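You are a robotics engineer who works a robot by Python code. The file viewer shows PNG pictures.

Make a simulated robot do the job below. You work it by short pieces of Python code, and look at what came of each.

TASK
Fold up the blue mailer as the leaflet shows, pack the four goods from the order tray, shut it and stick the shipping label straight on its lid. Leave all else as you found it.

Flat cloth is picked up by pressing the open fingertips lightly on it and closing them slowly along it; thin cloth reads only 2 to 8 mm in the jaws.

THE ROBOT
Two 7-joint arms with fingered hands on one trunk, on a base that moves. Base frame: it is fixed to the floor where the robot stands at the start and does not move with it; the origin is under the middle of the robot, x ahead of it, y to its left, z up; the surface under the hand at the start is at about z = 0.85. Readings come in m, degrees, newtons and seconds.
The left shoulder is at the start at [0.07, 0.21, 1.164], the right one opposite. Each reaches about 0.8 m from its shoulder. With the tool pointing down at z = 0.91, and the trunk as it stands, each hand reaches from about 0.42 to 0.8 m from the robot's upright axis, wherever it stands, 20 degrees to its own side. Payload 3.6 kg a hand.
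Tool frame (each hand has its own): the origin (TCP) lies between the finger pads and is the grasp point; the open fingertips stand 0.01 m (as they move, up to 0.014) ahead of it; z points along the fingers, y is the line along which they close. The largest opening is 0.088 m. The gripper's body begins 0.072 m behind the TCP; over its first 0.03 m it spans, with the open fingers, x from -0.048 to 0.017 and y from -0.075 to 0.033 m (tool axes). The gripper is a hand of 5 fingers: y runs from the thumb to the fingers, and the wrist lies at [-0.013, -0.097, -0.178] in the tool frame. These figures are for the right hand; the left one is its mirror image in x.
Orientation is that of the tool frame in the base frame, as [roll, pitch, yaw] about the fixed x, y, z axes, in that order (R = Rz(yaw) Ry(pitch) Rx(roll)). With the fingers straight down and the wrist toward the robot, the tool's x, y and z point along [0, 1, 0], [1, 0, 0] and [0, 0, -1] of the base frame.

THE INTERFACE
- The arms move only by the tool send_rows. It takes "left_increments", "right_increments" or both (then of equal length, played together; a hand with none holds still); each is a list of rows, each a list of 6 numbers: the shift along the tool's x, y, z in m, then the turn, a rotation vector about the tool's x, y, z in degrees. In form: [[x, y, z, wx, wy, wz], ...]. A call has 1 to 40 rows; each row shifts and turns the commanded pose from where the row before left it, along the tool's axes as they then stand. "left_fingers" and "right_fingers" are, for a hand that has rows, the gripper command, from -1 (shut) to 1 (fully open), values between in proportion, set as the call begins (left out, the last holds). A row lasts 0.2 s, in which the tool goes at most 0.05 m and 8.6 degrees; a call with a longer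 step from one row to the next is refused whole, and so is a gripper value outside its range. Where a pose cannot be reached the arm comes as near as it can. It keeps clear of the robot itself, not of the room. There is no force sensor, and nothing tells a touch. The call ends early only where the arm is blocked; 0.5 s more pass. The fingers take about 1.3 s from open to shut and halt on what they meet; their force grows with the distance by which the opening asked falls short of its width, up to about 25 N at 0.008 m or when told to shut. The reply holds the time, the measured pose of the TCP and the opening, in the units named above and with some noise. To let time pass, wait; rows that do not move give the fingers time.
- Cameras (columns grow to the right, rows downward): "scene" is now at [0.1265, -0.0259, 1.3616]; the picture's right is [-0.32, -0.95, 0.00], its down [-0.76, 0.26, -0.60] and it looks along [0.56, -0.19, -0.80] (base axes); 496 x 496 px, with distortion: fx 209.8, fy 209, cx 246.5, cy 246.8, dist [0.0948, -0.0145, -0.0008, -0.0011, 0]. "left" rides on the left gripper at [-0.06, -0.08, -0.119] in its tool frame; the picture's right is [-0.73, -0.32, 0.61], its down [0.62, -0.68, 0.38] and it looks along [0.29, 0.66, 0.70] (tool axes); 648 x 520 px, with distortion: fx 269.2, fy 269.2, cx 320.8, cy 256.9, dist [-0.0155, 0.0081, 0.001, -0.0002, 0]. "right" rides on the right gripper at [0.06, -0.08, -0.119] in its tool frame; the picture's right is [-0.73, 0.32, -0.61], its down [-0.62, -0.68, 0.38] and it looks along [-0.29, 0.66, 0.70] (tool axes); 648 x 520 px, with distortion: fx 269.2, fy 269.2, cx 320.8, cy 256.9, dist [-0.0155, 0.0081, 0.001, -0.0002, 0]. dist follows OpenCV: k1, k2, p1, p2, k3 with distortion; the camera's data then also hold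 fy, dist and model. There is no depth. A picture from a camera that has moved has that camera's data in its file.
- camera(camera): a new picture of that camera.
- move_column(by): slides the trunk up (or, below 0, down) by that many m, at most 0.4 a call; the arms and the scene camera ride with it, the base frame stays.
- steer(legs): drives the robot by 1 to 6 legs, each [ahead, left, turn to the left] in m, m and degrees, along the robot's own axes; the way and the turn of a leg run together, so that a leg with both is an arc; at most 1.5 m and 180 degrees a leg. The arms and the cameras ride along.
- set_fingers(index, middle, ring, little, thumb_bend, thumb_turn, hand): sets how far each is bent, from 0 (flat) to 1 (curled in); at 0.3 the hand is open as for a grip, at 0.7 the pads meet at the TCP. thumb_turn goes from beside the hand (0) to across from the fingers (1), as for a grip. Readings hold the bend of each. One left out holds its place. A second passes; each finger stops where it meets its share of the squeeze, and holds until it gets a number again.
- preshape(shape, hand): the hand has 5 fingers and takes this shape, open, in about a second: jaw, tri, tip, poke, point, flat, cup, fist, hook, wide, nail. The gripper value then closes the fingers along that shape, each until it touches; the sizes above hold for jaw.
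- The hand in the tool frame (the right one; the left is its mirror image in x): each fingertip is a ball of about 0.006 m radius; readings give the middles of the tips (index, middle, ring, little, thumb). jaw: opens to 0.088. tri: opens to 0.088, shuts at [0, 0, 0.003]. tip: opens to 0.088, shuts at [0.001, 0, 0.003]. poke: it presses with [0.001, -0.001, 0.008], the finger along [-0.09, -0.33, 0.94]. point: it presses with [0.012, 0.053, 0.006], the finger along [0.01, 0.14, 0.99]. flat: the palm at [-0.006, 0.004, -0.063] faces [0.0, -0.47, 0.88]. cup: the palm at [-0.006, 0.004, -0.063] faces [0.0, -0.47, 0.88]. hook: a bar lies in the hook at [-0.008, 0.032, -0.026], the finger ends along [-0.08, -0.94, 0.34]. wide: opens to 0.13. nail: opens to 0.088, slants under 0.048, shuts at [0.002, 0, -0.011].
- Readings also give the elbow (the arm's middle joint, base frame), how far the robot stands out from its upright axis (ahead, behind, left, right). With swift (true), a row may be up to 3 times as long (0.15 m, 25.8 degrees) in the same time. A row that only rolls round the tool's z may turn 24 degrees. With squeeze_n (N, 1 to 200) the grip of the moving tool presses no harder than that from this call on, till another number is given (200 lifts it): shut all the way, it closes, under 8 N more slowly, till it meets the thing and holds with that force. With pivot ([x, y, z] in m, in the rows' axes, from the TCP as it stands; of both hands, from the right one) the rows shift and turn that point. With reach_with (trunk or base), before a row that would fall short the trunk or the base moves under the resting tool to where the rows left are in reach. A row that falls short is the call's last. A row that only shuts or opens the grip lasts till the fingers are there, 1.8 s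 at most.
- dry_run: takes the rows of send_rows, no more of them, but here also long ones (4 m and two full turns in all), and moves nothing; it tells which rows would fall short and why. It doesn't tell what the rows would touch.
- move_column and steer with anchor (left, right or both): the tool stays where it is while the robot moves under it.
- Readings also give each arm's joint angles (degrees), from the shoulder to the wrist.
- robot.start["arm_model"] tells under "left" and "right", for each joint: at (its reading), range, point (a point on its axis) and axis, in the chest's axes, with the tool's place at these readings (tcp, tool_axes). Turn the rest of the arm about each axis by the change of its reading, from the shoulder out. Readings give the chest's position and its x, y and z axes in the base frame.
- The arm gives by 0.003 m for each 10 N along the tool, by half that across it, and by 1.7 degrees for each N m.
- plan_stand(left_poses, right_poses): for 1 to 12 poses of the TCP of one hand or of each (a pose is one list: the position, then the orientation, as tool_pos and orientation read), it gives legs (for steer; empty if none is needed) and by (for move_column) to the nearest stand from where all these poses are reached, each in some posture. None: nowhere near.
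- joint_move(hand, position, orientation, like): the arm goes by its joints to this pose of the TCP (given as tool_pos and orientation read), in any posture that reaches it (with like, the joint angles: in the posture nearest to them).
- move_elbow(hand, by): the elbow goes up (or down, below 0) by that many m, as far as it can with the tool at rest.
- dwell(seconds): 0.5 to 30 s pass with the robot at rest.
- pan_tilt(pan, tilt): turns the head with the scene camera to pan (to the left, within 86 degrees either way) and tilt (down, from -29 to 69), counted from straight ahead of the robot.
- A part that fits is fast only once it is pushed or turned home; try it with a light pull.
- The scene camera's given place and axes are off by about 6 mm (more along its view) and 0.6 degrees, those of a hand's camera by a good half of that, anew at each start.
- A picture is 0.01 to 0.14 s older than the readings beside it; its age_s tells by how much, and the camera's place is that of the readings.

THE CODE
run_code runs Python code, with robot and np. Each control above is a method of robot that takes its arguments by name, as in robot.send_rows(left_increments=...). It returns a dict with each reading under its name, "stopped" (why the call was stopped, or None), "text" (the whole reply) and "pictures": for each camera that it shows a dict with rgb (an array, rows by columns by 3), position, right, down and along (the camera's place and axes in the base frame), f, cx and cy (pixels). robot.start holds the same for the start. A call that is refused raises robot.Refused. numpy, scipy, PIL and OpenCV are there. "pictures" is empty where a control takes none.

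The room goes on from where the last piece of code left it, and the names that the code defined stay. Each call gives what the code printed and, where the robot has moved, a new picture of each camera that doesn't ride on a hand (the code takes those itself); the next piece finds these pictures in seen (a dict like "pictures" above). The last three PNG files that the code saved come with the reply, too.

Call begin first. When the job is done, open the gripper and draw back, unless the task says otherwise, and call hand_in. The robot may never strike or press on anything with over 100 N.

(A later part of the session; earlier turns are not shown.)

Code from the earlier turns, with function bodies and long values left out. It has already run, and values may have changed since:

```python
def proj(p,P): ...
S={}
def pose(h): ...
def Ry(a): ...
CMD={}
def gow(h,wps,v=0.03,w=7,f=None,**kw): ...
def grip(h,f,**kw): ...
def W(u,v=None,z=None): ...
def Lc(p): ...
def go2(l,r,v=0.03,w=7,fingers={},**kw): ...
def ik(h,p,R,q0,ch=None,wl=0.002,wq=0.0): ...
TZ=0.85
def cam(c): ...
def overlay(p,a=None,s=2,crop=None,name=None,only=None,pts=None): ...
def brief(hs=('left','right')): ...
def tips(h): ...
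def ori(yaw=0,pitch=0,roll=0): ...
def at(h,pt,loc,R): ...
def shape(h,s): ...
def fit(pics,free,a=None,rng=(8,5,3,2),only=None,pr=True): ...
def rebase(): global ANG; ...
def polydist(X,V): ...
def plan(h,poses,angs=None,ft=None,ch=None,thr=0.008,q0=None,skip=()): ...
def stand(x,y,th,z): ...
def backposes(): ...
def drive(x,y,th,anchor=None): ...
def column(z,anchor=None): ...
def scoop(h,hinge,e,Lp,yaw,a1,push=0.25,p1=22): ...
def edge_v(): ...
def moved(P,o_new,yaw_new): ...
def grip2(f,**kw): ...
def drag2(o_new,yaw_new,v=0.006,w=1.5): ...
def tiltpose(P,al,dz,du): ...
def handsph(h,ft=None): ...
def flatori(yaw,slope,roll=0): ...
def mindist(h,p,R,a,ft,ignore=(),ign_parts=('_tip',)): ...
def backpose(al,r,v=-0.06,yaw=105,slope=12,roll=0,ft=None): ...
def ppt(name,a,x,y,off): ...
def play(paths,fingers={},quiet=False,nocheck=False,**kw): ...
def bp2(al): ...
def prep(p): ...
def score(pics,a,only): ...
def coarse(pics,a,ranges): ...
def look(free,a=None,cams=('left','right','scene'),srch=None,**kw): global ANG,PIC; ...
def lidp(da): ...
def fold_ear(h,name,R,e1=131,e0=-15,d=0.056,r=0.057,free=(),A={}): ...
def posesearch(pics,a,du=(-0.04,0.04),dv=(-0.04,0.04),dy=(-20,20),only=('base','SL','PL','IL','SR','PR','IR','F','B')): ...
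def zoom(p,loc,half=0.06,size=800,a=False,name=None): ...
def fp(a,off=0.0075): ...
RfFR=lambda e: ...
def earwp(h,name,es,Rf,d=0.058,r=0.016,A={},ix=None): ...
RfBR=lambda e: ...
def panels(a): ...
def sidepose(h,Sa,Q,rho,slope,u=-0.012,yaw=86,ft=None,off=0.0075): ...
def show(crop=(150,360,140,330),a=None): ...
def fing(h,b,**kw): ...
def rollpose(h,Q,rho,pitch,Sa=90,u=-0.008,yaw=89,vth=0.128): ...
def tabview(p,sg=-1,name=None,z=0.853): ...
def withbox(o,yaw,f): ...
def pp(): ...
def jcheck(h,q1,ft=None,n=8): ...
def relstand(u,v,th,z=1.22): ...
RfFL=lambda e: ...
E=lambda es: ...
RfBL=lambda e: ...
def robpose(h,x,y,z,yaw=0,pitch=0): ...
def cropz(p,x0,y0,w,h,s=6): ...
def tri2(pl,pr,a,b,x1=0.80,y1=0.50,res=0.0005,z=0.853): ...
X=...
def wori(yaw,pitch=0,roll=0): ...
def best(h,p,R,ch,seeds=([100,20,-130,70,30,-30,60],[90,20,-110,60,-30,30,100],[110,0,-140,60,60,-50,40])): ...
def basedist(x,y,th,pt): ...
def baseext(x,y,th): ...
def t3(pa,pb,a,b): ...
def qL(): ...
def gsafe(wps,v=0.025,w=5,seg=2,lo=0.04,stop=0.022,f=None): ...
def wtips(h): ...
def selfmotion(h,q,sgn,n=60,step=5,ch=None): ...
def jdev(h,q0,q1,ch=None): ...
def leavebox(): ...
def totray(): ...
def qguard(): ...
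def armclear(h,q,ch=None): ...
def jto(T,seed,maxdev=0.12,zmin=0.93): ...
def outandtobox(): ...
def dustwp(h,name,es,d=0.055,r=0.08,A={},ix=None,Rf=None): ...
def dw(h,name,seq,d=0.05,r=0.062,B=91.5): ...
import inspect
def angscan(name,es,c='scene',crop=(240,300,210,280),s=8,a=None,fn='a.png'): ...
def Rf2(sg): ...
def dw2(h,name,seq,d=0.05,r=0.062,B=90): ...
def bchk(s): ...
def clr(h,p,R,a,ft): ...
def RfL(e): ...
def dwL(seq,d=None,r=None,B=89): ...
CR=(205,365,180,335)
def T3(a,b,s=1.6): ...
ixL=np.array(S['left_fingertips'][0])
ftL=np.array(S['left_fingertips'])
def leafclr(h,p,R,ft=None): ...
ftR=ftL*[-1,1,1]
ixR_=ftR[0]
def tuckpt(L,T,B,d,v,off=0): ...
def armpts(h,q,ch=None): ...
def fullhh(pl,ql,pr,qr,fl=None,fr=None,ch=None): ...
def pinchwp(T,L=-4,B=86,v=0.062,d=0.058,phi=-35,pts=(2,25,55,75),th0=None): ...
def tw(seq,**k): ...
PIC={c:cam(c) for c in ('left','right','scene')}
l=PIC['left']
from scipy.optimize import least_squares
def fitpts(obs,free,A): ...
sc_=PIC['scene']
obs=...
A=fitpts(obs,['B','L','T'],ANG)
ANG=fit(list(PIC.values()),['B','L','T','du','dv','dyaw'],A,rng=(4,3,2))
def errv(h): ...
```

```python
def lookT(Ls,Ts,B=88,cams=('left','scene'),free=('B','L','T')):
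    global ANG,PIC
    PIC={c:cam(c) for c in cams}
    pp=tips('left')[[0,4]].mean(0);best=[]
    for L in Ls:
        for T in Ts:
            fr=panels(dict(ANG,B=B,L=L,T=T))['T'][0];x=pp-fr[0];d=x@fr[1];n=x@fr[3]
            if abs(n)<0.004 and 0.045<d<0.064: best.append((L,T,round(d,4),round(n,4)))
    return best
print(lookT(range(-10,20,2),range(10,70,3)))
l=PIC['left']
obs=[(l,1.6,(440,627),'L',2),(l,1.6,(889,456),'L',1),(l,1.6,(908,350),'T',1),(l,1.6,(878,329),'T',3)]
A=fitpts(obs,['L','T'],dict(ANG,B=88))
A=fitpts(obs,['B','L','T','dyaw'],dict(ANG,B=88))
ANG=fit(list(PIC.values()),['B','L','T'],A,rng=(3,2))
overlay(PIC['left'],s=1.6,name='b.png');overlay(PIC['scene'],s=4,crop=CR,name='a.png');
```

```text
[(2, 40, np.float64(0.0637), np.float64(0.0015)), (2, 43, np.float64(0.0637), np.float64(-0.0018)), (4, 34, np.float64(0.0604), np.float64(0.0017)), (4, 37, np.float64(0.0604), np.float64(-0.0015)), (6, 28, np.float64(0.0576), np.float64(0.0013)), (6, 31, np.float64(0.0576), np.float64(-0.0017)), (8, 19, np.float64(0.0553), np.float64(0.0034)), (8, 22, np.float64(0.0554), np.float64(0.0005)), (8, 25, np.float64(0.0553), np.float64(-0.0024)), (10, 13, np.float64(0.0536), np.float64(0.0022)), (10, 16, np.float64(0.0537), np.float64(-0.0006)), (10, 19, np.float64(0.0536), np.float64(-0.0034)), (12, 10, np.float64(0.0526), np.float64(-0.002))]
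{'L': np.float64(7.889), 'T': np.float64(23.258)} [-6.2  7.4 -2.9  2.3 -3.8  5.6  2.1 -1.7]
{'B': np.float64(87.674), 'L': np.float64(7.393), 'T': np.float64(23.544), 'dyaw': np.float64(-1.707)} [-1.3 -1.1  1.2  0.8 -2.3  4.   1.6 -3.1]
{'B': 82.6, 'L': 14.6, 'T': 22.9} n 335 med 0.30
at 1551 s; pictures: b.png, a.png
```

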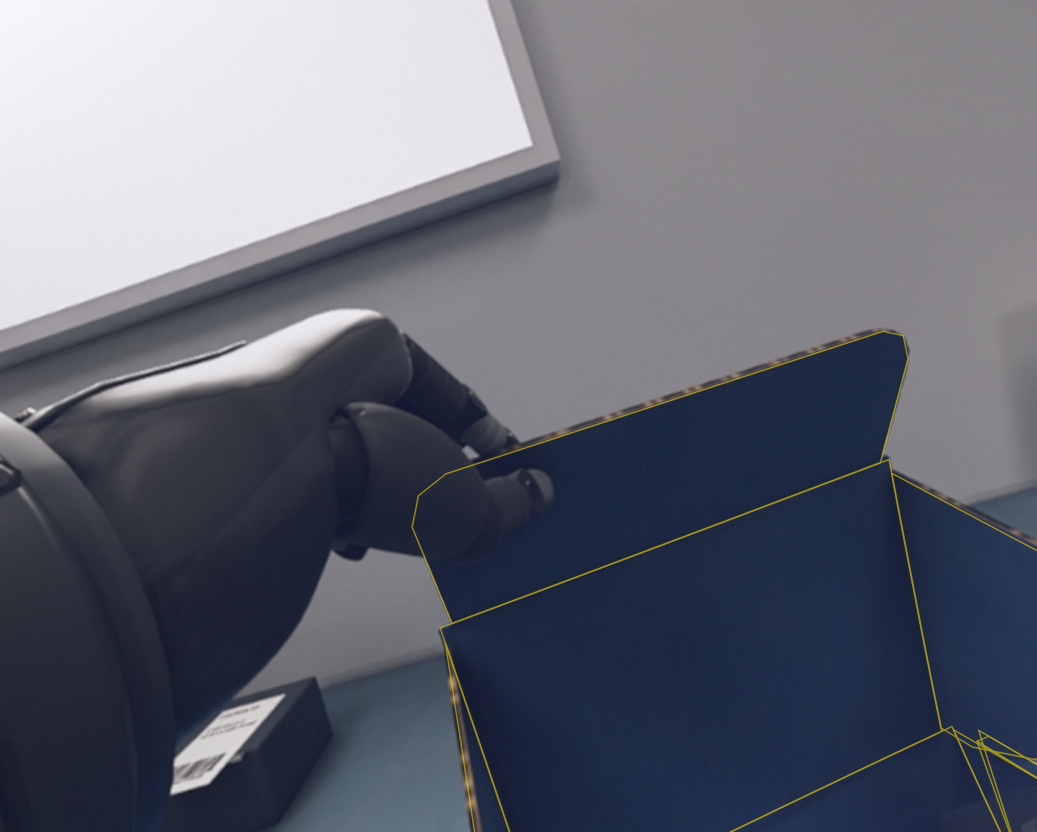

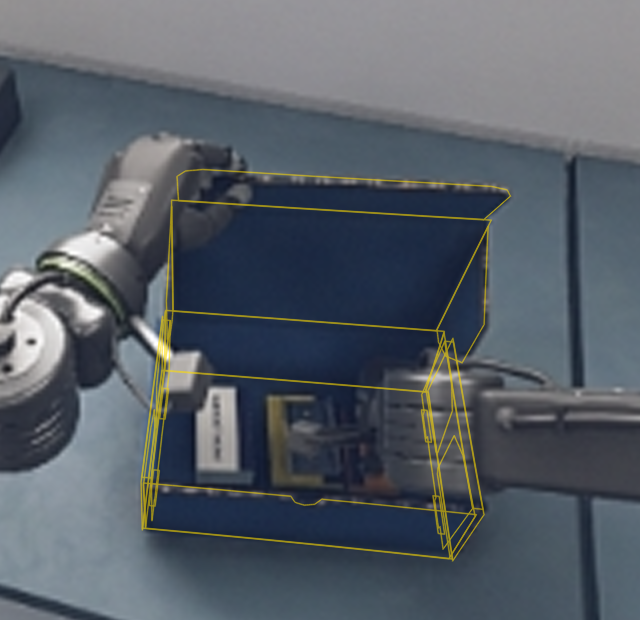

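```python
ANG.update(dyaw=0.0,du=-0.0015,dv=0.0012)
PTS=(2,25,52,72)
def tw(seq,**k): return [pinchwp(T,L,B,d=0.055,pts=PTS,**k) for B,L,T in seq]
print([np.round(Lc(w[0]),4) for w in tw([(85,3,55),(85,3,62),(85,3,70)])],Lc(CMD['left'][0]))
for T in (55,62,70):
    gow('left',tw([(85,3,T)]),v=0.005,w=3)
    if errv('left')[2]>0.010: break
def fitT(B=85,d=0.054,cams=('left','scene')):
    global ANG,PIC
    PIC={c:cam(c) for c in cams}
    pp=tips('left')[[0,4]].mean(0)
    r=least_squares(lambda x:(tuckpt(x[0],x[1],B,d,0.062)-pp)[[0,2]]*1000,[5,50]);print('from pinch',r.x.round(1))
    ANG=fit(list(PIC.values()),['B','L','T'],dict(ANG,B=B,L=r.x[0],T=r.x[1]),rng=(6,4,3,2))
    fr=panels(ANG)['T'][0];x=pp-fr[0];print('d,n',round(x@fr[1],4),round(x@fr[3],4))
fitT()
overlay(PIC['left'],s=1.6,name='b.png');overlay(PIC['scene'],s=4,crop=CR,name='a.png');brief()
```

```text
[array([0.0422, 0.0652, 1.1109]), array([0.0384, 0.0652, 1.1053]), array([0.035 , 0.0652, 1.0983])] [0.03522425 0.06511555 1.11458188]
left [0.0398 0.0654 1.1161] op 0.0015 err [-2.4  0.3  5.2] [-0.  -0.8 -0.1] q [ 57  42 -83 120 -30 -52 114]
left [0.0356 0.0659 1.1104] op 0.0016 err [-2.8  0.7  5.1] [-0.  -0.5 -0. ] q [ 54  42 -82 119 -38 -52 116]
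left [0.0322 0.0655 1.1025] op 0.0015 err [-2.8  0.3  4.2] [-0.2 -0.5 -0. ] q [ 52  41 -84 118 -48 -52 120]
from pinch [ 5.1 58.7]
{'B': 83.1, 'L': 7.1, 'T': 61.0} n 359 med 0.32
d,n 0.056 -0.0014
left [0.0322 0.0655 1.1025] op 0.0015 err [-2.8  0.3  4.2] [-0.2 -0.5 -0. ] q [ 52  41 -84 118 -48 -52 120]
right [ 0.0055 -0.0581  0.8763] op 0.039 err [ 0.5  2.9 10.3] [ 0.3 -0.2 -0. ] q [  72   35 -110  101   25  -62   98]
at 1555 s; pictures: scene, b.png, a.png
```

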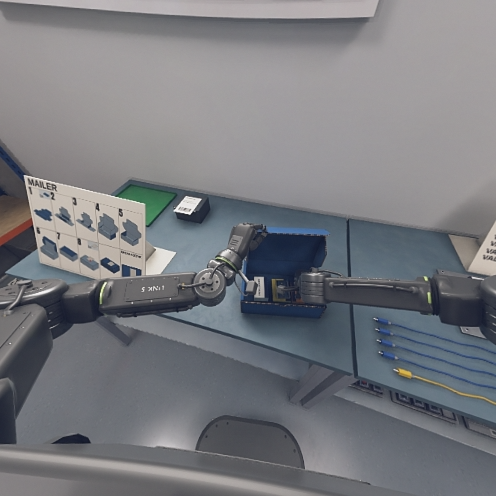

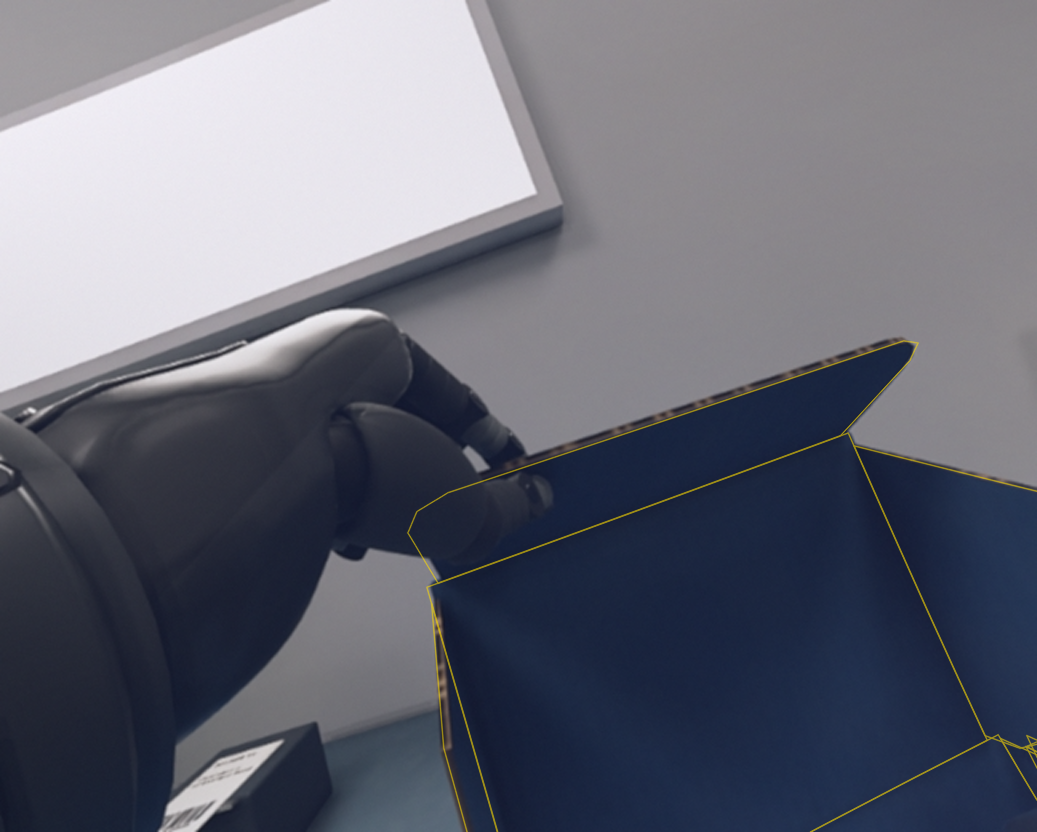

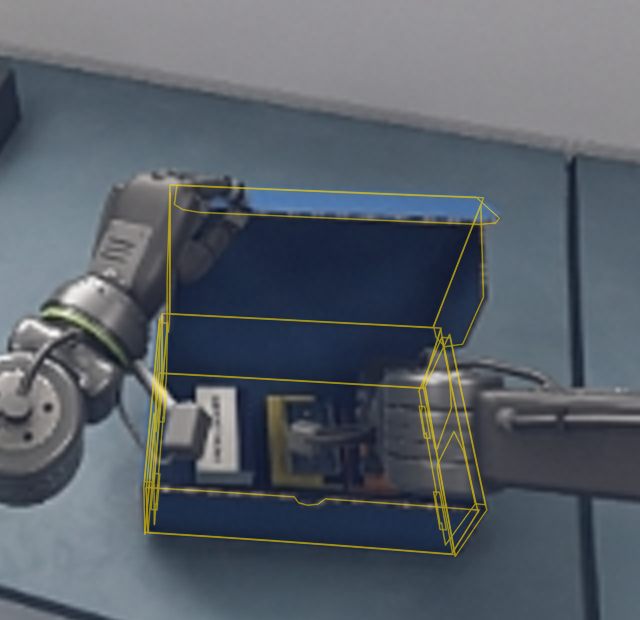

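```python
q=qL()
for T in (70,80,90,100,105):
    for pts in (PTS,(2,25,52,62)):
      w=pinchwp(T,4,85,d=0.055,pts=pts)
      q=plan('left',[w],[dict(T=T-4,L=6,B=83)],None,None,q0=q,skip=('T',),thr=0.015);print('     ',fullhh(w,q,pose('right'),np.array(S['right_joint angles'])))
```

```text
l [0.032 0.065 1.097] [ 45  39 -76 116 -49 -48 116] m28 | 
      ('camera', 'arm', 0.088)
l [0.032 0.065 1.098] [ 41  39 -71 117 -44 -46 111] m27 | 
      ('camera', 'arm', 0.091)
l [0.029 0.065 1.088] [ 34  36 -67 113 -63 -41 117] m31 | 
      ('camera', 'camera', 0.079)
l [0.029 0.065 1.088] [ 33  36 -64 115 -51 -41 110] m29 | 
      ('camera', 'arm', 0.087)
l [0.028 0.065 1.079] [ 29  34 -64 108 -78 -39 126] m36 | 
      ('camera', 'camera', 0.064)
l [0.028 0.065 1.079] [ 30  35 -62 113 -60 -38 114] m31 | 
      ('camera', 'camera', 0.078)
l [0.029 0.065 1.069] [ 30  34 -67 105 -87 -42 133] m39 | 
      ('camera', 'camera', 0.056)
l [0.029 0.065 1.069] [ 29  35 -63 110 -67 -38 119] m34 | 
      ('camera', 'camera', 0.07)
l [0.03  0.065 1.064] [ 30  34 -67 104 -88 -42 134] m38 | 
      ('camera', 'camera', 0.055)
l [0.03  0.065 1.064] [ 29  34 -63 110 -68 -38 120] m34 | 
      ('camera', 'camera', 0.067)
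at 1555 s; pictures: none, as the robot has not moved
```

```python
PTS=(2,25,52,68)
gow('left',tw([(85,3.5,80),(85,4,90),(85,4,100)]),v=0.008,w=3)
fitT(B=84,d=0.055)
overlay(PIC['left'],s=1.6,name='b.png');overlay(PIC['scene'],s=4,crop=CR,name='a.png');brief()
```

```text
left [0.0271 0.0652 1.0728] op 0.0009 err [-1.8  0.   3.8] [ 0.1 -0.5 -0.2] q [ 45  39 -85 109 -73 -54 132]
from pinch [ 5.7 93.6]
{'B': 84.7, 'L': 3.9, 'T': 95.3} n 323 med 0.30
d,n 0.0568 -0.0007
left [0.0271 0.0652 1.0728] op 0.0009 err [-1.8  0.   3.8] [ 0.1 -0.5 -0.2] q [ 45  39 -85 109 -73 -54 132]
right [ 0.006  -0.0581  0.8759] op 0.0407 err [1.  2.9 9.9] [ 0.3 -0.3 -0.1] q [  72   35 -110  101   25  -62   98]
at 1556 s; pictures: scene, b.png, a.png
```

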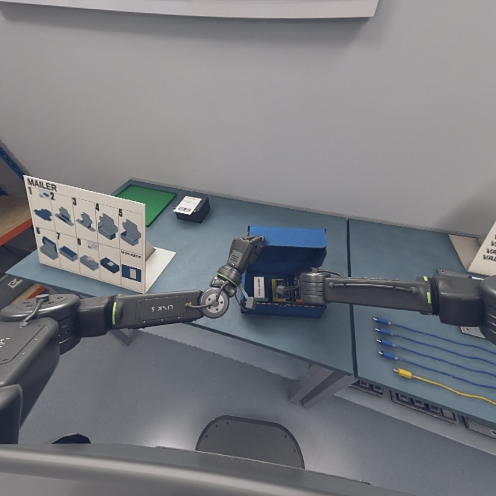

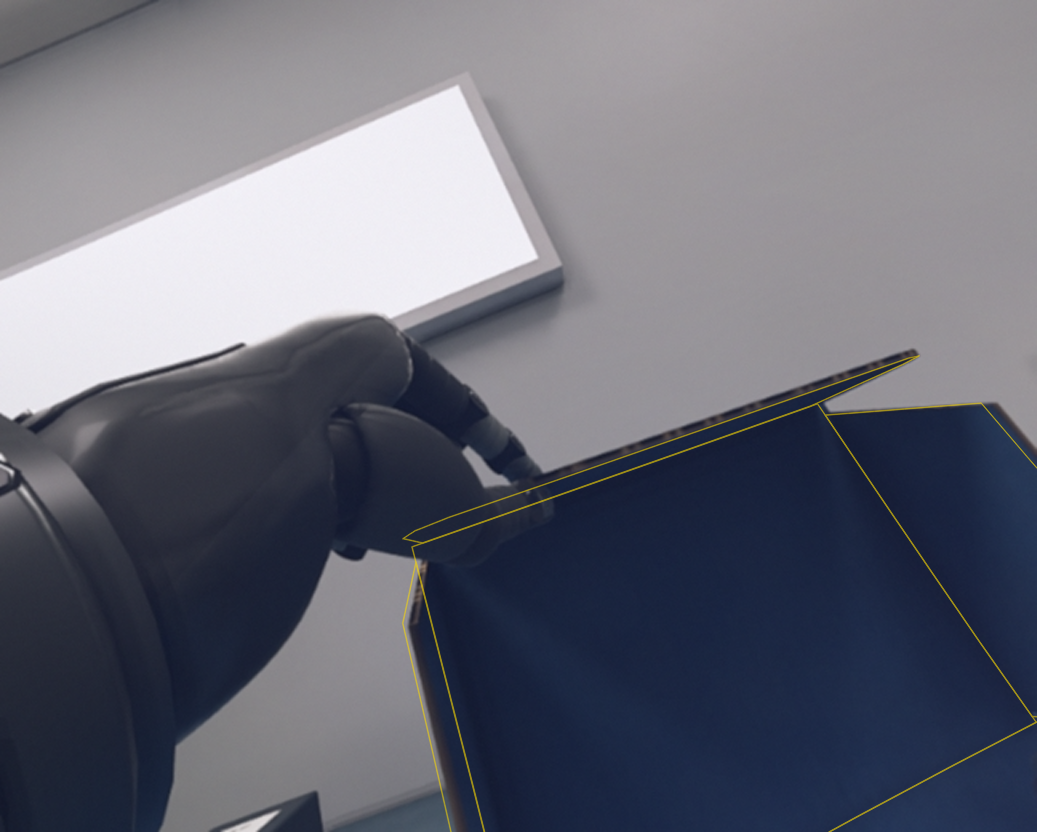

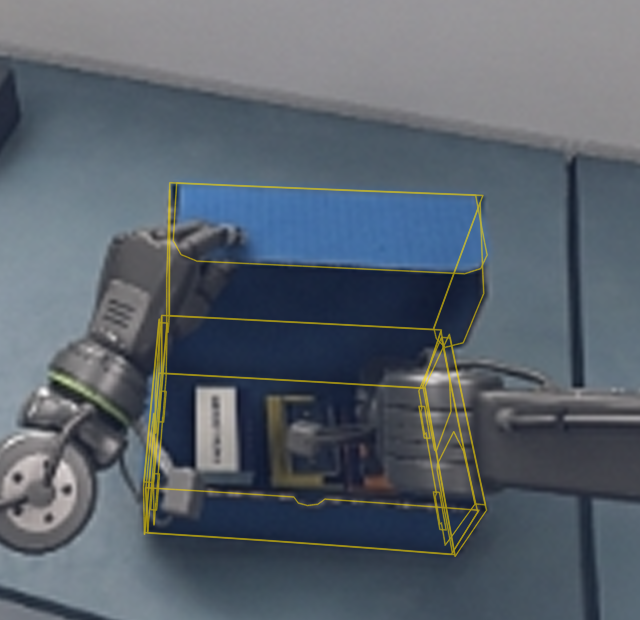

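```python
gow('left',tw([(85,4,106)]),v=0.006,w=3)
fitT(B=84,d=0.056)
for T in (92,80,70):
    gow('left',tw([(85,4,T)]),v=0.01,w=3)
grip('left',0.0,squeeze_n=200)
brief()
look(['B','L','T'],dict(B=85,L=4,T=66),cams=('left','scene'),srch={'T':(50,85),'L':(-5,15)})
overlay(PIC['left'],s=1.6,name='b.png');overlay(PIC['scene'],s=4,crop=CR,name='a.png');
```

```text
left [0.0282 0.0662 1.0684] op 0.0009 err [-2.   1.   5.1] [ 0.1 -0.8 -0.1] q [ 45  38 -85 108 -75 -54 133]
from pinch [ 4.6 98.4]
{'B': 87.5, 'L': 0.3, 'T': 99.9} n 306 med 0.30
d,n 0.0536 -0.0001
left [0.0269 0.0643 1.0768] op 0.0021 err [-1.4 -0.9  0.1] [ 0.1 -0.2 -0.4] q [ 46  39 -84 111 -69 -53 129]
left [0.0278 0.0665 1.0878] op 0.0022 err [-1.6  1.4 -0.4] [ 0. -0. -0.] q [ 47  40 -83 115 -58 -52 123]
left [0.0319 0.0653 1.0979] op 0.0016 err [-0.1  0.1  0.4] [ 0.2 -0.2 -0.1] q [ 51  41 -83 118 -47 -52 119]
left [0.0318 0.0652 1.0976] op 0.0435 err [-0.3  0.   0.1] [ 0.2 -0.1  0.1] q [ 51  41 -83 118 -47 -52 119]
right [ 0.0058 -0.0576  0.8763] op 0.0395 err [ 0.8  3.4 10.3] [ 0.2  0.1 -0. ] q [  72   35 -110  101   26  -62   98]
{'B': 85.2, 'L': 0.6, 'T': 66.8} n 362 med 0.30
at 1562 s; pictures: scene, b.png, a.png
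```

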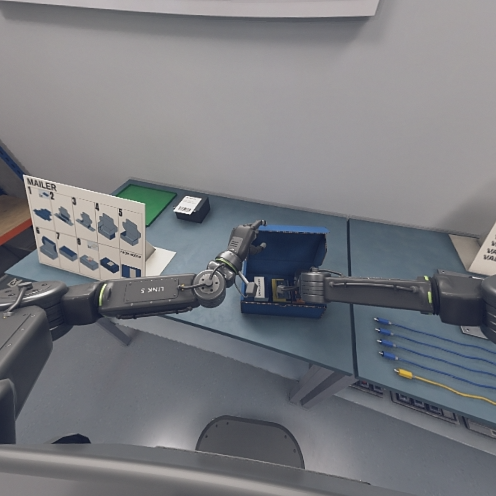

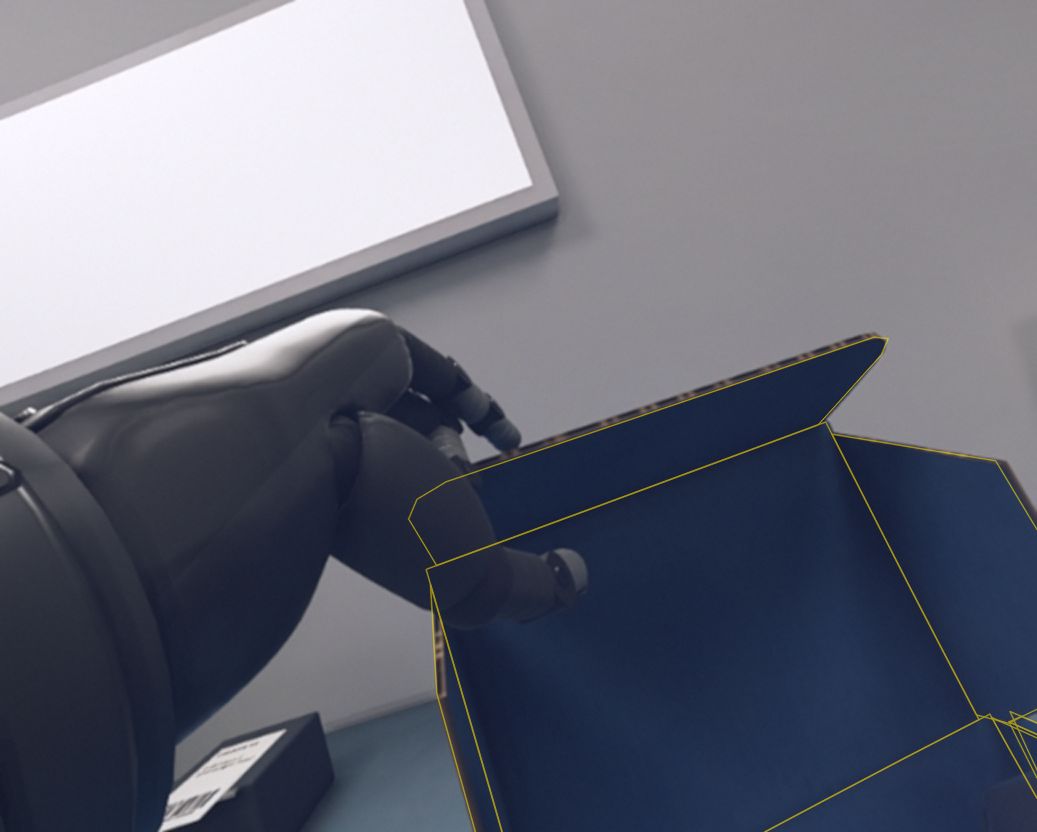

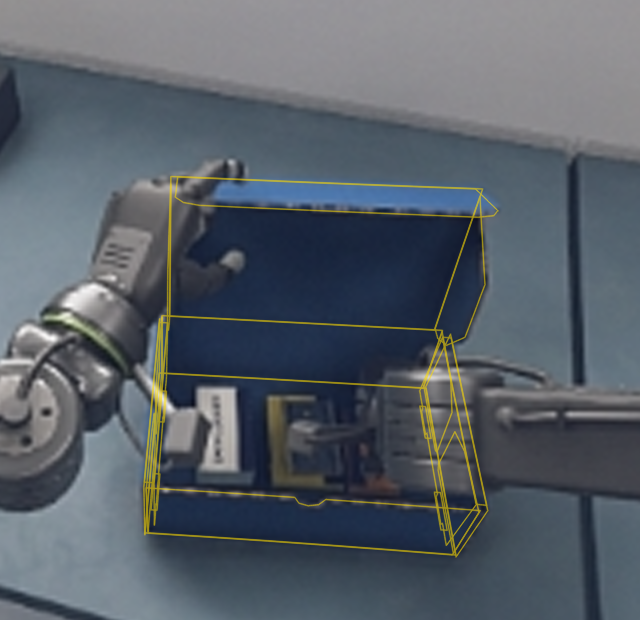

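```python
p,R=pose('left')
gow('left',[(p-R[:,2]*0.05,R)],v=0.02)
gow('left',[(W(-0.05,0.13,1.12),ori(-30,25,-10))])
R=ori(-6)
gow('right',[(W(0.005,-0.059,0.888),R)],v=0.01)
wp=[(W(-0.005,-0.054,0.93),R),(W(-0.035,-0.054,0.96),R),(W(-0.07,-0.06,0.98),ori(10))]
plan('right',wp,thr=0.015)
gow('right',wp,v=0.02)
look(['F','B','L','T','DL','DR','SL','SR','du','dv','dyaw'],{})
show(crop=CR)
```

```text
left [-8.0000e-04  9.4300e-02  1.1187e+00] op 0.0435 err [ 1.5  0.5 -1.8] [-0. -0.  0.] q [ 50  49 -82 128 -46 -54 116]
left [-0.0498  0.1301  1.1201] op 0.0435 err [0.2 0.1 0.1] [ 0.1 -0.1  0.3] q [ 83  61 -93 140  25 -48  78]
right [ 0.0056 -0.0585  0.8877] op 0.0379 err [ 0.6  0.5 -0.3] [ 0. -0. -0.] q [  73   36 -110  104   27  -64   97]
r [-0.005 -0.054  0.93 ] [  80   37 -112  111   32  -68   98] m13 | palm/DR:7 little/DR:9
r [-0.035 -0.054  0.96 ] [  89   38 -118  120   34  -70  105] m11 | 
r [-0.07 -0.06  0.98] [  88   49 -115  130   32  -64   88] m14 | 
right [-0.0721 -0.0588  0.9811] op 0.038 err [-2.1  1.2  1.1] [-0.1 -0.2 -0.1] q [  86   48 -113  130   31  -65   88]
{'F': 90.1, 'B': 85.3, 'L': -0.3, 'T': 67.5, 'DL': 93.9, 'DR': 92.4, 'SL': 89.3, 'SR': 88.4, 'du': -0.0018, 'dv': 0.0014, 'dyaw': 0.1} n 980 med 0.42
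at 1569 s; pictures: scene, a.png, b.png, c.png
```

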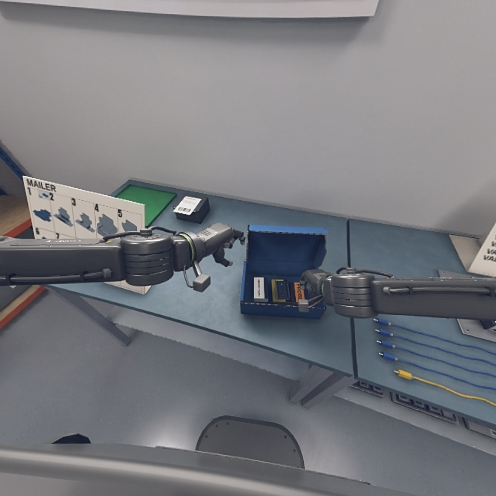

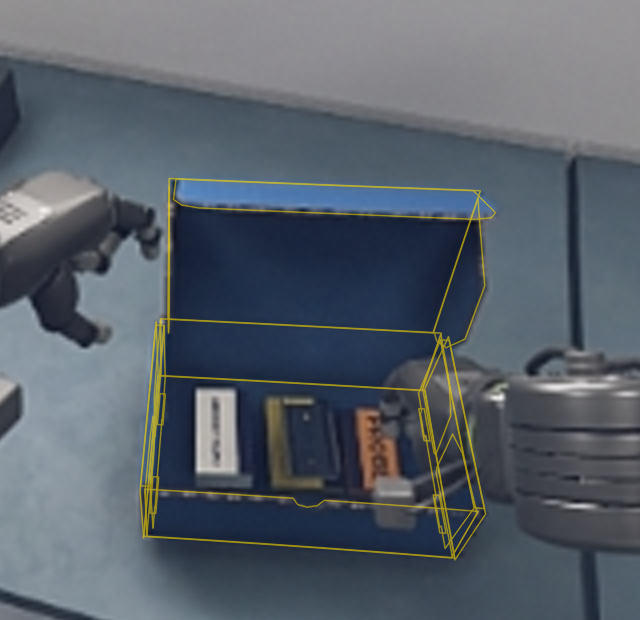

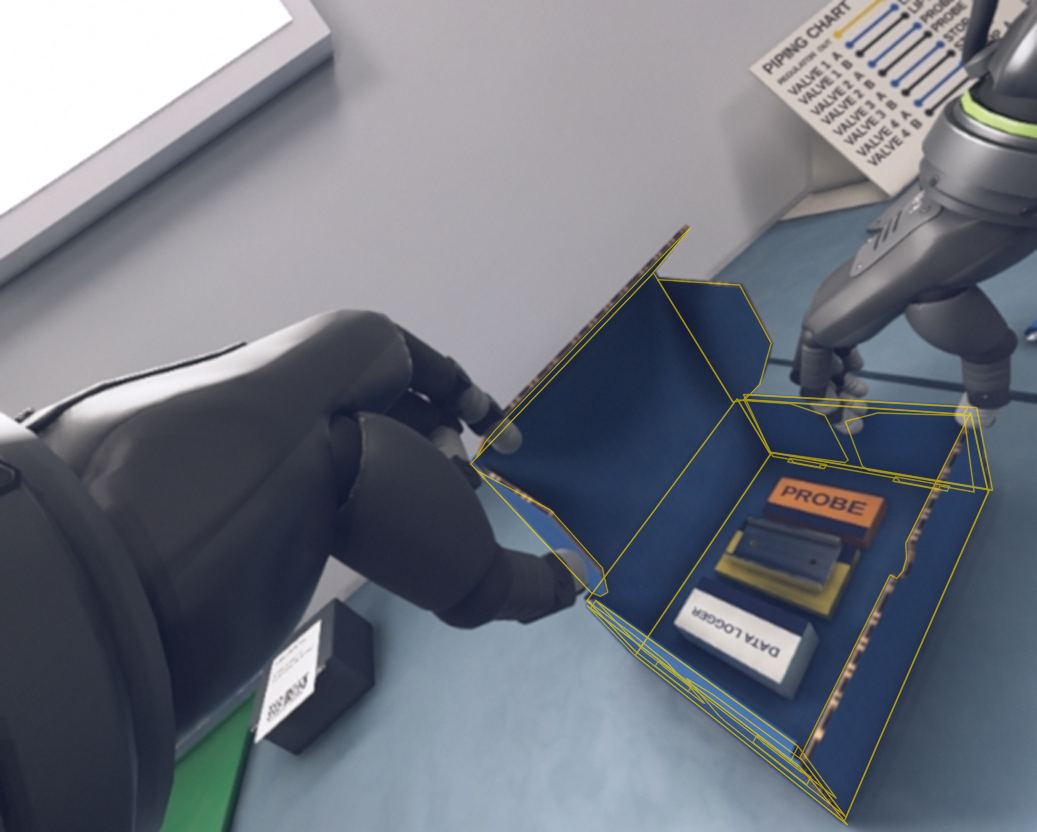

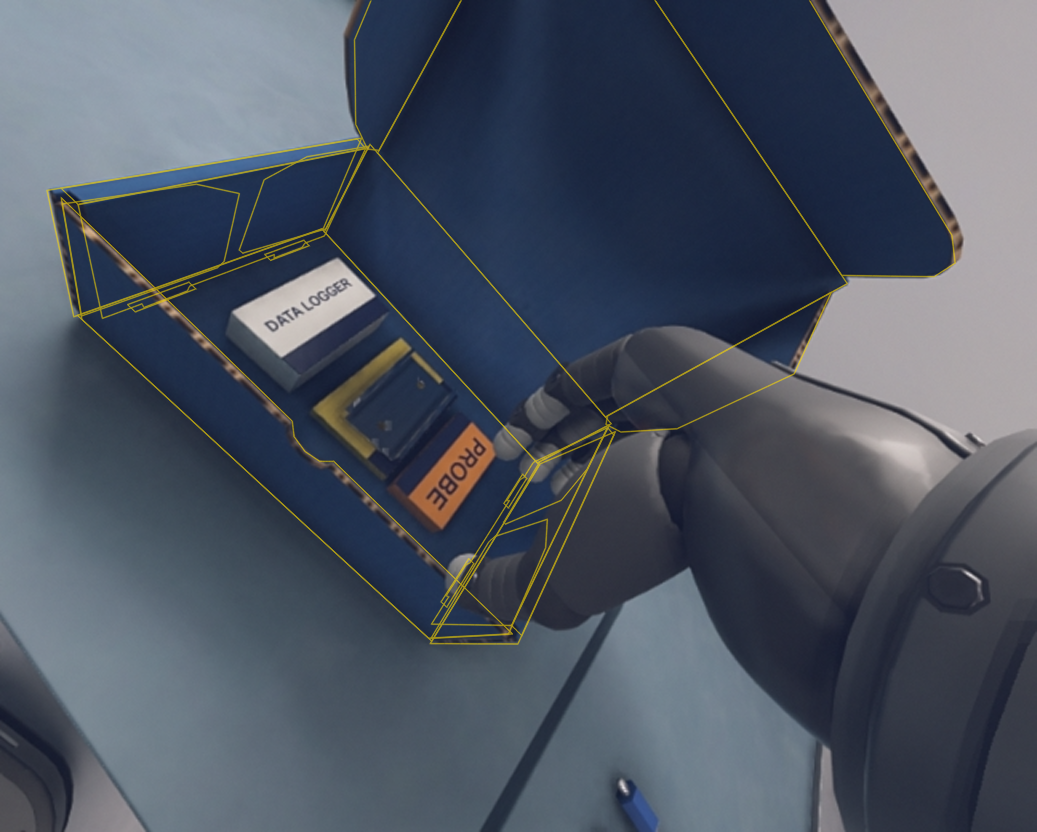

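```python
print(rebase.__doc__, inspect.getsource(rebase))
ANG0=dict(ANG)
def minclr(h,p,R,As,ft,ex=('index_tip',)):
    N,X,r=handsph(h,ft);XL=Lc(X@R.T+p);N=np.array(N);k=~np.isin(N,ex);best=(9,'','')
    for a in As:
        for n,(fr,V) in panels(a).items():
            if n.startswith('slot') or n[0] in 'EI':continue
            d=(polydist(XL,V)-r-0.0008)[k]
            if d.min()<best[0]: best=(float(d.min()),n,str(N[k][d.argmin()]))
    tb=float(((X@R.T+p)[:,2]-TZ-r).min())
    return best,tb
s=relstand(-0.48,-0.12,3,1.25);ch=stand(*s);print(bchk(s))
As=[dict(ANG,L=l,T=90) for l in (0,30,65)]
res=[]
for vv in (-0.105,-0.09):
  for yw in (55,70,85,100):
    for pt in (5,20,35):
      for ro in (-20,0,15,30):
        w=at('right',ixR_,ppt('B',{},0.06,vv,-0.0075),ori(yw,pt,ro))
        c,tb=minclr('right',*w,As,ftR)
        if c[0]>-0.002 and tb>0.005:
            q,e,m=ik('right',*w,np.array([55,17,-70,42,130,-54,-94.]),ch,wq=0.00002)
            res.append((round(c[0]*1000,1),c[1],c[2],vv,yw,pt,ro,round(e,3),round(m),np.round(q).astype(int).tolist()))
res.sort(reverse=True)
for x in res: print(x)
```

```text
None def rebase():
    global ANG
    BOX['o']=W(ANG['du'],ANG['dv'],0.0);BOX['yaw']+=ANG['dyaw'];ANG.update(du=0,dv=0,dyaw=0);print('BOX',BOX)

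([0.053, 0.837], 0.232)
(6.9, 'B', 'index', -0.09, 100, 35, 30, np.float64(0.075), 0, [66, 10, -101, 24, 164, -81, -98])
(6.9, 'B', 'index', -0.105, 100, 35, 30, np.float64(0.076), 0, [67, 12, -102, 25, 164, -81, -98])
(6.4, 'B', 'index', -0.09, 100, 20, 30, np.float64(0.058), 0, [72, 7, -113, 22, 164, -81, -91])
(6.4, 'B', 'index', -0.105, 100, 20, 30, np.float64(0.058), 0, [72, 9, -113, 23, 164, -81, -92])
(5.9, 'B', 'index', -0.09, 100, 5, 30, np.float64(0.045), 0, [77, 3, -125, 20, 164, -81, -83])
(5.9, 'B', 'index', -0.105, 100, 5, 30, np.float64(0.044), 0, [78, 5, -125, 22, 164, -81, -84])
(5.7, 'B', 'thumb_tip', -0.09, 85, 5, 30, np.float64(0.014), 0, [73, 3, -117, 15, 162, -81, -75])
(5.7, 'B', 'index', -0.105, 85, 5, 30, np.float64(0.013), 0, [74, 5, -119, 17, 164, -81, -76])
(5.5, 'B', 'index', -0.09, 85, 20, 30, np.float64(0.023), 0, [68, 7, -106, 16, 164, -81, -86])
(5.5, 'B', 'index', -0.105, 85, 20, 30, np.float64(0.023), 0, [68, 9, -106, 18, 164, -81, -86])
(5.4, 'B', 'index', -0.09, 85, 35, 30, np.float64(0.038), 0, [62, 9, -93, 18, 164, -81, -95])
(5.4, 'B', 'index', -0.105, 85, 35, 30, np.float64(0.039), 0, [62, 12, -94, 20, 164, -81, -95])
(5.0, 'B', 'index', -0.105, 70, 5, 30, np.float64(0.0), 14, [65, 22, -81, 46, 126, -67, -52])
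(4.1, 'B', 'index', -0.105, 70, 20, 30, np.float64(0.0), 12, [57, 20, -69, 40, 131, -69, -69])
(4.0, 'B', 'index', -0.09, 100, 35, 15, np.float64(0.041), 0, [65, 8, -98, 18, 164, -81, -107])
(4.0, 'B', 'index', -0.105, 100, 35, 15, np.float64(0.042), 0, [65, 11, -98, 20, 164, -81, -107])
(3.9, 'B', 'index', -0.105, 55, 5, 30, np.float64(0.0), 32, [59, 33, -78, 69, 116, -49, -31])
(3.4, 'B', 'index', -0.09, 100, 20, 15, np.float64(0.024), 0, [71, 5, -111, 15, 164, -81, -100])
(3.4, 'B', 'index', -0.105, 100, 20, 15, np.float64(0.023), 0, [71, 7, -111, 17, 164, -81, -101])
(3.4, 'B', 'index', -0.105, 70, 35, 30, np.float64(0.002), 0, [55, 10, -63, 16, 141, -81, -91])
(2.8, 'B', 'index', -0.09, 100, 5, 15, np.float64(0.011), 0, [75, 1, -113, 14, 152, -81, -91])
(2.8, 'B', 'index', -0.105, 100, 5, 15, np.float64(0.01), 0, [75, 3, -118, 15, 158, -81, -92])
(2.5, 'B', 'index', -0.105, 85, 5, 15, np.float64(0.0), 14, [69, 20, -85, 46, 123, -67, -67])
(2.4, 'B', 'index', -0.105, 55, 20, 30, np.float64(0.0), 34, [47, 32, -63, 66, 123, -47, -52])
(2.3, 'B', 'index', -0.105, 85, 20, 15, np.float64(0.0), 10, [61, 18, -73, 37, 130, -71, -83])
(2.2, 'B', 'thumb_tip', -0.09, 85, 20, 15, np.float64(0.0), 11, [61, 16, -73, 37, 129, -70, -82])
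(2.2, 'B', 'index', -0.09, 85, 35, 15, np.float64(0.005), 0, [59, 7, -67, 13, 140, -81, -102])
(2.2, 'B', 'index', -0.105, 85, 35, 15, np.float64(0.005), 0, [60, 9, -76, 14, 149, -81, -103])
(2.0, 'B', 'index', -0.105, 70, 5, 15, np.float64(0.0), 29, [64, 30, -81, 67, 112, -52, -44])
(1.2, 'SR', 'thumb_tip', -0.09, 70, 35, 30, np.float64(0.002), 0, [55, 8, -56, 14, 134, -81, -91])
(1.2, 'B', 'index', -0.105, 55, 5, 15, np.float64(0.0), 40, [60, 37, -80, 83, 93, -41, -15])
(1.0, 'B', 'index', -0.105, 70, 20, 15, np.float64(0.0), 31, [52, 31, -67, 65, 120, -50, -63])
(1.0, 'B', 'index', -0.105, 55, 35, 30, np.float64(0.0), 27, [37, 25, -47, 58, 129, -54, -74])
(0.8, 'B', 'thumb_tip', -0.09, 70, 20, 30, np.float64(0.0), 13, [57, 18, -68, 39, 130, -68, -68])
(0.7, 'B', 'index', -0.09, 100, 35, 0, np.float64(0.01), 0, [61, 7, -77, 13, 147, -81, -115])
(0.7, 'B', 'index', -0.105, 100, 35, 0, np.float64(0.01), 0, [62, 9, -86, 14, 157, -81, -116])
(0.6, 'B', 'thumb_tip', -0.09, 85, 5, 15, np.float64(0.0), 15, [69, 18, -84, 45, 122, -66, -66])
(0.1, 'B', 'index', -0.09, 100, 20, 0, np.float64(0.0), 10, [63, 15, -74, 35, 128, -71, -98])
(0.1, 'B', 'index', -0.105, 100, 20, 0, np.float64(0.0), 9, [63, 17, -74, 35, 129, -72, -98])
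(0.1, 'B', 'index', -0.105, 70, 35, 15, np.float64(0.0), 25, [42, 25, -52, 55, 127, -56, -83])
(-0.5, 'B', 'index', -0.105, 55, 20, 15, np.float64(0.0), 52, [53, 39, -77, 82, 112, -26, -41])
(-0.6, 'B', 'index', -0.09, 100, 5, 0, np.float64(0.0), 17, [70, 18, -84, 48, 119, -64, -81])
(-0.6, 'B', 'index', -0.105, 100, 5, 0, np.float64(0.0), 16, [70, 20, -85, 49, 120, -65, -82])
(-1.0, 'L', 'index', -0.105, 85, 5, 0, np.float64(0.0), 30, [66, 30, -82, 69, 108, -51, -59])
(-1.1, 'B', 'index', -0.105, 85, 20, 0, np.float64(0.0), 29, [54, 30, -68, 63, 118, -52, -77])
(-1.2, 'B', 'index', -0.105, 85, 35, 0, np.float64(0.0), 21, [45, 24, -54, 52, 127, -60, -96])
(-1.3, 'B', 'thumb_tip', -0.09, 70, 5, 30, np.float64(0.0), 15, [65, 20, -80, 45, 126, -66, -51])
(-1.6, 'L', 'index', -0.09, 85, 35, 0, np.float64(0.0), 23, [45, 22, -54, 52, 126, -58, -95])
at 1569 s; pictures: none, as the robot has not moved
```

```python
rebase()
RB=ori(60,10,28)
def bstop(off=0.0,vv=-0.102,B=85.3): return at('right',ixR_,ppt('B',dict(B=B),0.06,vv,-0.0075-off),RB)
def pushwp(lam,T,B=85.3,d=0.042,v=-0.085,off=0.0,phi=-20,pts=(15,30,45,55)):
    L=lam+90-B;th=lam+T;pt=np.interp(th,[62,100,140,168],pts)
    return at('left',ixL,ppt('T',dict(B=B,L=L,T=T),d,v,-0.0075-off),ori(0,pt)@Ry(phi))
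PATH=[(-5,67),(5,73),(20,83),(35,90),(48,96),(56,101),(62,103),(68,102)]
for lam,T in PATH:
    a=dict(ANG,L=lam+90-85.3,B=85.3,T=T);print(lam,T,'tip',np.round(ppt('T',a,0.072,0,0),4),'finger',np.round(ppt('T',a,0.042,0,-0.0075),4))
for st in [(-0.50,-0.12,3,1.25),(-0.50,-0.12,3,1.30)]:
    s=relstand(*st);ch=stand(*s);print(st,bchk(s))
    qr=plan('right',[bstop()],None,ftR,ch,q0=[59,33,-78,69,116,-49,-31])
    q=[83,61,-93,140,25,-48,78]
    for lam,T in PATH:
        w=pushwp(lam,T);q=plan('left',[w],[dict(B=85.3,L=lam+4.7,T=T)],ftL,ch,q0=q,thr=0.012);print('      ',fullhh(w,q,bstop(),qr,ftL,ftR,ch))
```

```text
BOX {'o': array([ 0.41888765, -0.4391428 ,  0.        ]), 'yaw': 18.772789640932125}
-5 67 tip [0.0323 0.     1.1105] finger [0.0623 0.     1.103 ]
5 73 tip [-7.0000e-04  0.0000e+00  1.0916e+00] finger [0.0302 0.     1.0927]
20 83 tip [-0.0387  0.      1.052 ] finger [-0.0111  0.      1.0661]
35 90 tip [-0.0622  0.      1.0088] finger [-0.042   0.      1.0322]
48 96 tip [-0.071   0.      0.9694] finger [-0.0595  0.      0.998 ]
56 101 tip [-0.0697  0.      0.9448] finger [-0.0649  0.      0.9754]
62 103 tip [-0.0683  0.      0.9281] finger [-0.0678  0.      0.959 ]
68 102 tip [-0.0688  0.      0.9125] finger [-0.071   0.      0.9434]
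(-0.5, -0.12, 3, 1.25) ([0.075, 0.846], 0.211)
r [ 0.073 -0.151  0.895] [ 57  26 -69  55 118 -57 -46] m24 | index_tip/B:0 index/B:4 thumb_tip/SR:4 index/L:5 thumb_tip/PR:6 index/DR:6 index/EBR:7
l [ 0.013 -0.074  1.085] [ 90  40 -96 124  32 -64 102] m17 | middle/T:-1 ring/T:-1 index_tip/T:0 thumb_tip/T:1 little/T:6 index/T:8 thumb/T:9
       ('index_tip', 'palm', 0.145)
l [-0.017 -0.074  1.07 ] [  88   41 -102  132   17  -70  110] m11 | index_tip/T:0 ring/T:3 middle/T:4 thumb_tip/T:6 little/T:9 index/T:9 thumb/T:11
       ('index_tip', 'palm', 0.147)
l [-0.054 -0.074  1.035] [ 57  42 -88 138 -10 -77  98] m4 | index_tip/T:0 ring/T:10 index/T:11 middle/T:12
       ('index_tip', 'camera', 0.149)
l [-0.08  -0.074  0.996] [ 25  41 -73 136 -35 -66  88] m8 | index_tip/T:0 index/T:11
       ('index_tip', 'camera', 0.151)
l [-0.092 -0.074  0.957] [ 11  39 -67 128 -57 -55  94] m16 | index_tip/T:0 index/T:11
       ('index_tip', 'thumb', 0.146)
l [-0.094 -0.074  0.932] [  4  37 -64 121 -71 -49 103] m23 | index_tip/T:0 index/T:11
       ('index_tip', 'thumb', 0.143)
l [-0.095 -0.074  0.914] [  1  35 -62 116 -81 -47 111] m28 | index_tip/T:0 index/T:10
       ('index_tip', 'thumb', 0.141)
l [-0.097 -0.074  0.898] [ -1  33 -61 112 -88 -46 116] m32 | index_tip/T:0 index_tip/F:8 index/T:10
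       ('index_tip', 'thumb', 0.142)
(-0.5, -0.12, 3, 1.3) ([0.075, 0.846], 0.211)
r [ 0.073 -0.151  0.895] [ 54  20 -67  42 118 -58 -56] m23 | index_tip/B:0 index/B:4 thumb_tip/SR:4 index/L:5 thumb_tip/PR:6 index/DR:6 index/EBR:7
l [ 0.013 -0.074  1.085] [ 79  39 -94 122  23 -64 101] m17 | middle/T:-1 ring/T:-1 index_tip/T:0 thumb_tip/T:1 little/T:6 index/T:8 thumb/T:9
       ('index_tip', 'palm', 0.145)
l [-0.017 -0.074  1.07 ] [ 72  41 -95 129   7 -69 105] m12 | index_tip/T:0 ring/T:3 middle/T:4 thumb_tip/T:6 little/T:9 index/T:9 thumb/T:11
       ('index_tip', 'palm', 0.147)
l [-0.054 -0.074  1.035] [ 42  42 -82 132 -19 -69  95] m12 | index_tip/T:0 ring/T:10 index/T:11 middle/T:12
       ('index_tip', 'camera', 0.149)
l [-0.08  -0.074  0.996] [ 20  40 -73 128 -44 -60  94] m16 | index_tip/T:0 index/T:11
       ('index_tip', 'camera', 0.151)
l [-0.092 -0.074  0.957] [  9  38 -69 119 -66 -52 105] m25 | index_tip/T:0 index/T:11
       ('index_tip', 'thumb', 0.146)
l [-0.094 -0.074  0.932] [  4  35 -67 111 -81 -49 115] m32 | index_tip/T:0 index/T:11
       ('index_tip', 'thumb', 0.143)
l [-0.095 -0.074  0.914] [  3  33 -66 105 -90 -49 123] m32 | index_tip/T:0 index/T:10
       ('index_tip', 'thumb', 0.141)
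l [-0.097 -0.074  0.898] [  2  31 -66 100 -96 -49 128] m32 | index_tip/T:0 index_tip/F:8 index/T:10
       ('index_tip', 'thumb', 0.142)
at 1569 s; pictures: none, as the robot has not moved
```

```python
go2([(W(-0.07,0.15,1.12),ori(-25,20,-10))],[(W(-0.085,-0.06,0.99),ori(20))])
s=relstand(-0.50,-0.12,3,1.28)
drive(*s[:3]);print(bchk(S['robot x, y, heading']))
X,Y,T_=S['robot x, y, heading'];print(Lc(np.array([X,Y,0])))
shape('left','point');shape('right','point')
look(['B','L','T','du','dv','dyaw'],{})
CR=(165,325,175,330)
show(crop=CR);brief()
```

```text
DRY: left hand would fall short: row 2 (row 2: joint 4 at its end (1 is at the shoulder); short by 0.004 m and 1.0 degrees; the last pose is in reach with the trunk moved by 0.05 m; with reach_with the robot looks for a place from which the rows are in reach)
left fingertips at the last pose, as now bent (base frame): [[0.331, -0.322, 1.127], [0.29, -0.303, 1.155], [0.287, -0.288, 1.158], [0.286, -0.277, 1.161], [0.278, -0.316, 1.109]]
right fingertips at the last pose, as now bent (base frame): [[0.373, -0.503, 0.987], [0.382, -0.514, 0.987], [0.392, -0.524, 0.99], [0.401, -0.533, 1.0], [0.337, -0.539, 0.987]]
Traceback (most recent call last):
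  File "code247", line 1, in <module>
    go2([(W(-0.07,0.15,1.12),ori(-25,20,-10))],[(W(-0.085,-0.06,0.99),ori(20))])
    ~~~^^^^^^^^^^^^^^^^^^^^^^^^^^^^^^^^^^^^^^^^^^^^^^^^^^^^^^^^^^^^^^^^^^^^^^^^^
  File "code14", line 23, in go2
    return play(mkpaths({'left':l,'right':r},v,w),fingers,**kw)
  File "code74", line 7, in play
    if not r['text'].startswith('every row is in reach'): print('DRY:',r['text'][:700]);raise RuntimeError('dry run failed')
                                                                                        ^^^^^^^^^^^^^^^^^^^^^^^^^^^^^^^^^^^^
RuntimeError: dry run failed
at 1569 s; pictures: scene
```

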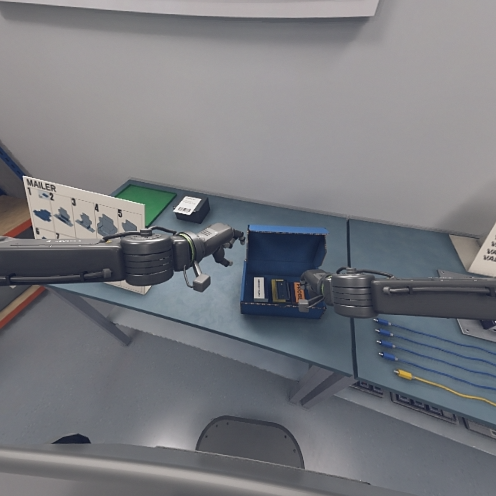

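```python
go2([(W(-0.052,0.15,1.13),ori(-25,10,-10))],[(W(-0.085,-0.06,0.99),ori(20))])
print(tips('left').round(3),tips('right').round(3))
s=relstand(-0.505,-0.12,3,1.28)
drive(*s[:3]);print(bchk(S['robot x, y, heading']))
X,Y,T_=S['robot x, y, heading'];print(Lc(np.array([X,Y,0])))
shape('left','point');shape('right','point')
look(['B','L','T','du','dv','dyaw'],{})
CR=(165,325,175,330)
show(crop=CR);brief()
```

```text
left [-0.0508  0.1521  1.13  ] op 0.0435 err [1.2 2.1 0. ] [-0.1  0.2  0.2] q [ 93  59 -93 137  52 -57  70]
right [-0.0863 -0.0587  0.9892] op 0.038 err [-1.3  1.3 -0.8] [-0.2 -0.  -0.4] q [  88   52 -115  133   32  -59   78]
[[-0.025  0.14   1.132]
 [-0.054  0.169  1.167]
 [-0.051  0.183  1.171]
 [-0.047  0.193  1.174]
 [-0.075  0.163  1.123]] [[-0.065 -0.045  0.986]
 [-0.06  -0.059  0.986]
 [-0.054 -0.072  0.99 ]
 [-0.048 -0.082  0.999]
 [-0.111 -0.067  0.986]]
None [-0.0174, -0.7174, 22.1] []
([0.077, 0.849], 0.21)
[-0.50262575 -0.12305015  0.        ]
{'B': 84.6, 'L': 2.1, 'T': 65.0, 'du': 0.0002, 'dv': -0.0003, 'dyaw': -0.1} n 987 med 0.47
left [-0.064  -0.0024  1.1306] op 0.0807 err [ 0.   0.3 -0.1] [0. 0. 0.] q [ 93  59 -93 137  52 -57  70]
right [-0.0754 -0.213   0.9897] op 0.0 err [-0.   0.2  0. ] [0. 0. 0.] q [  88   52 -115  133   32  -59   78]
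at 1577 s; pictures: scene, a.png, b.png, c.png
```

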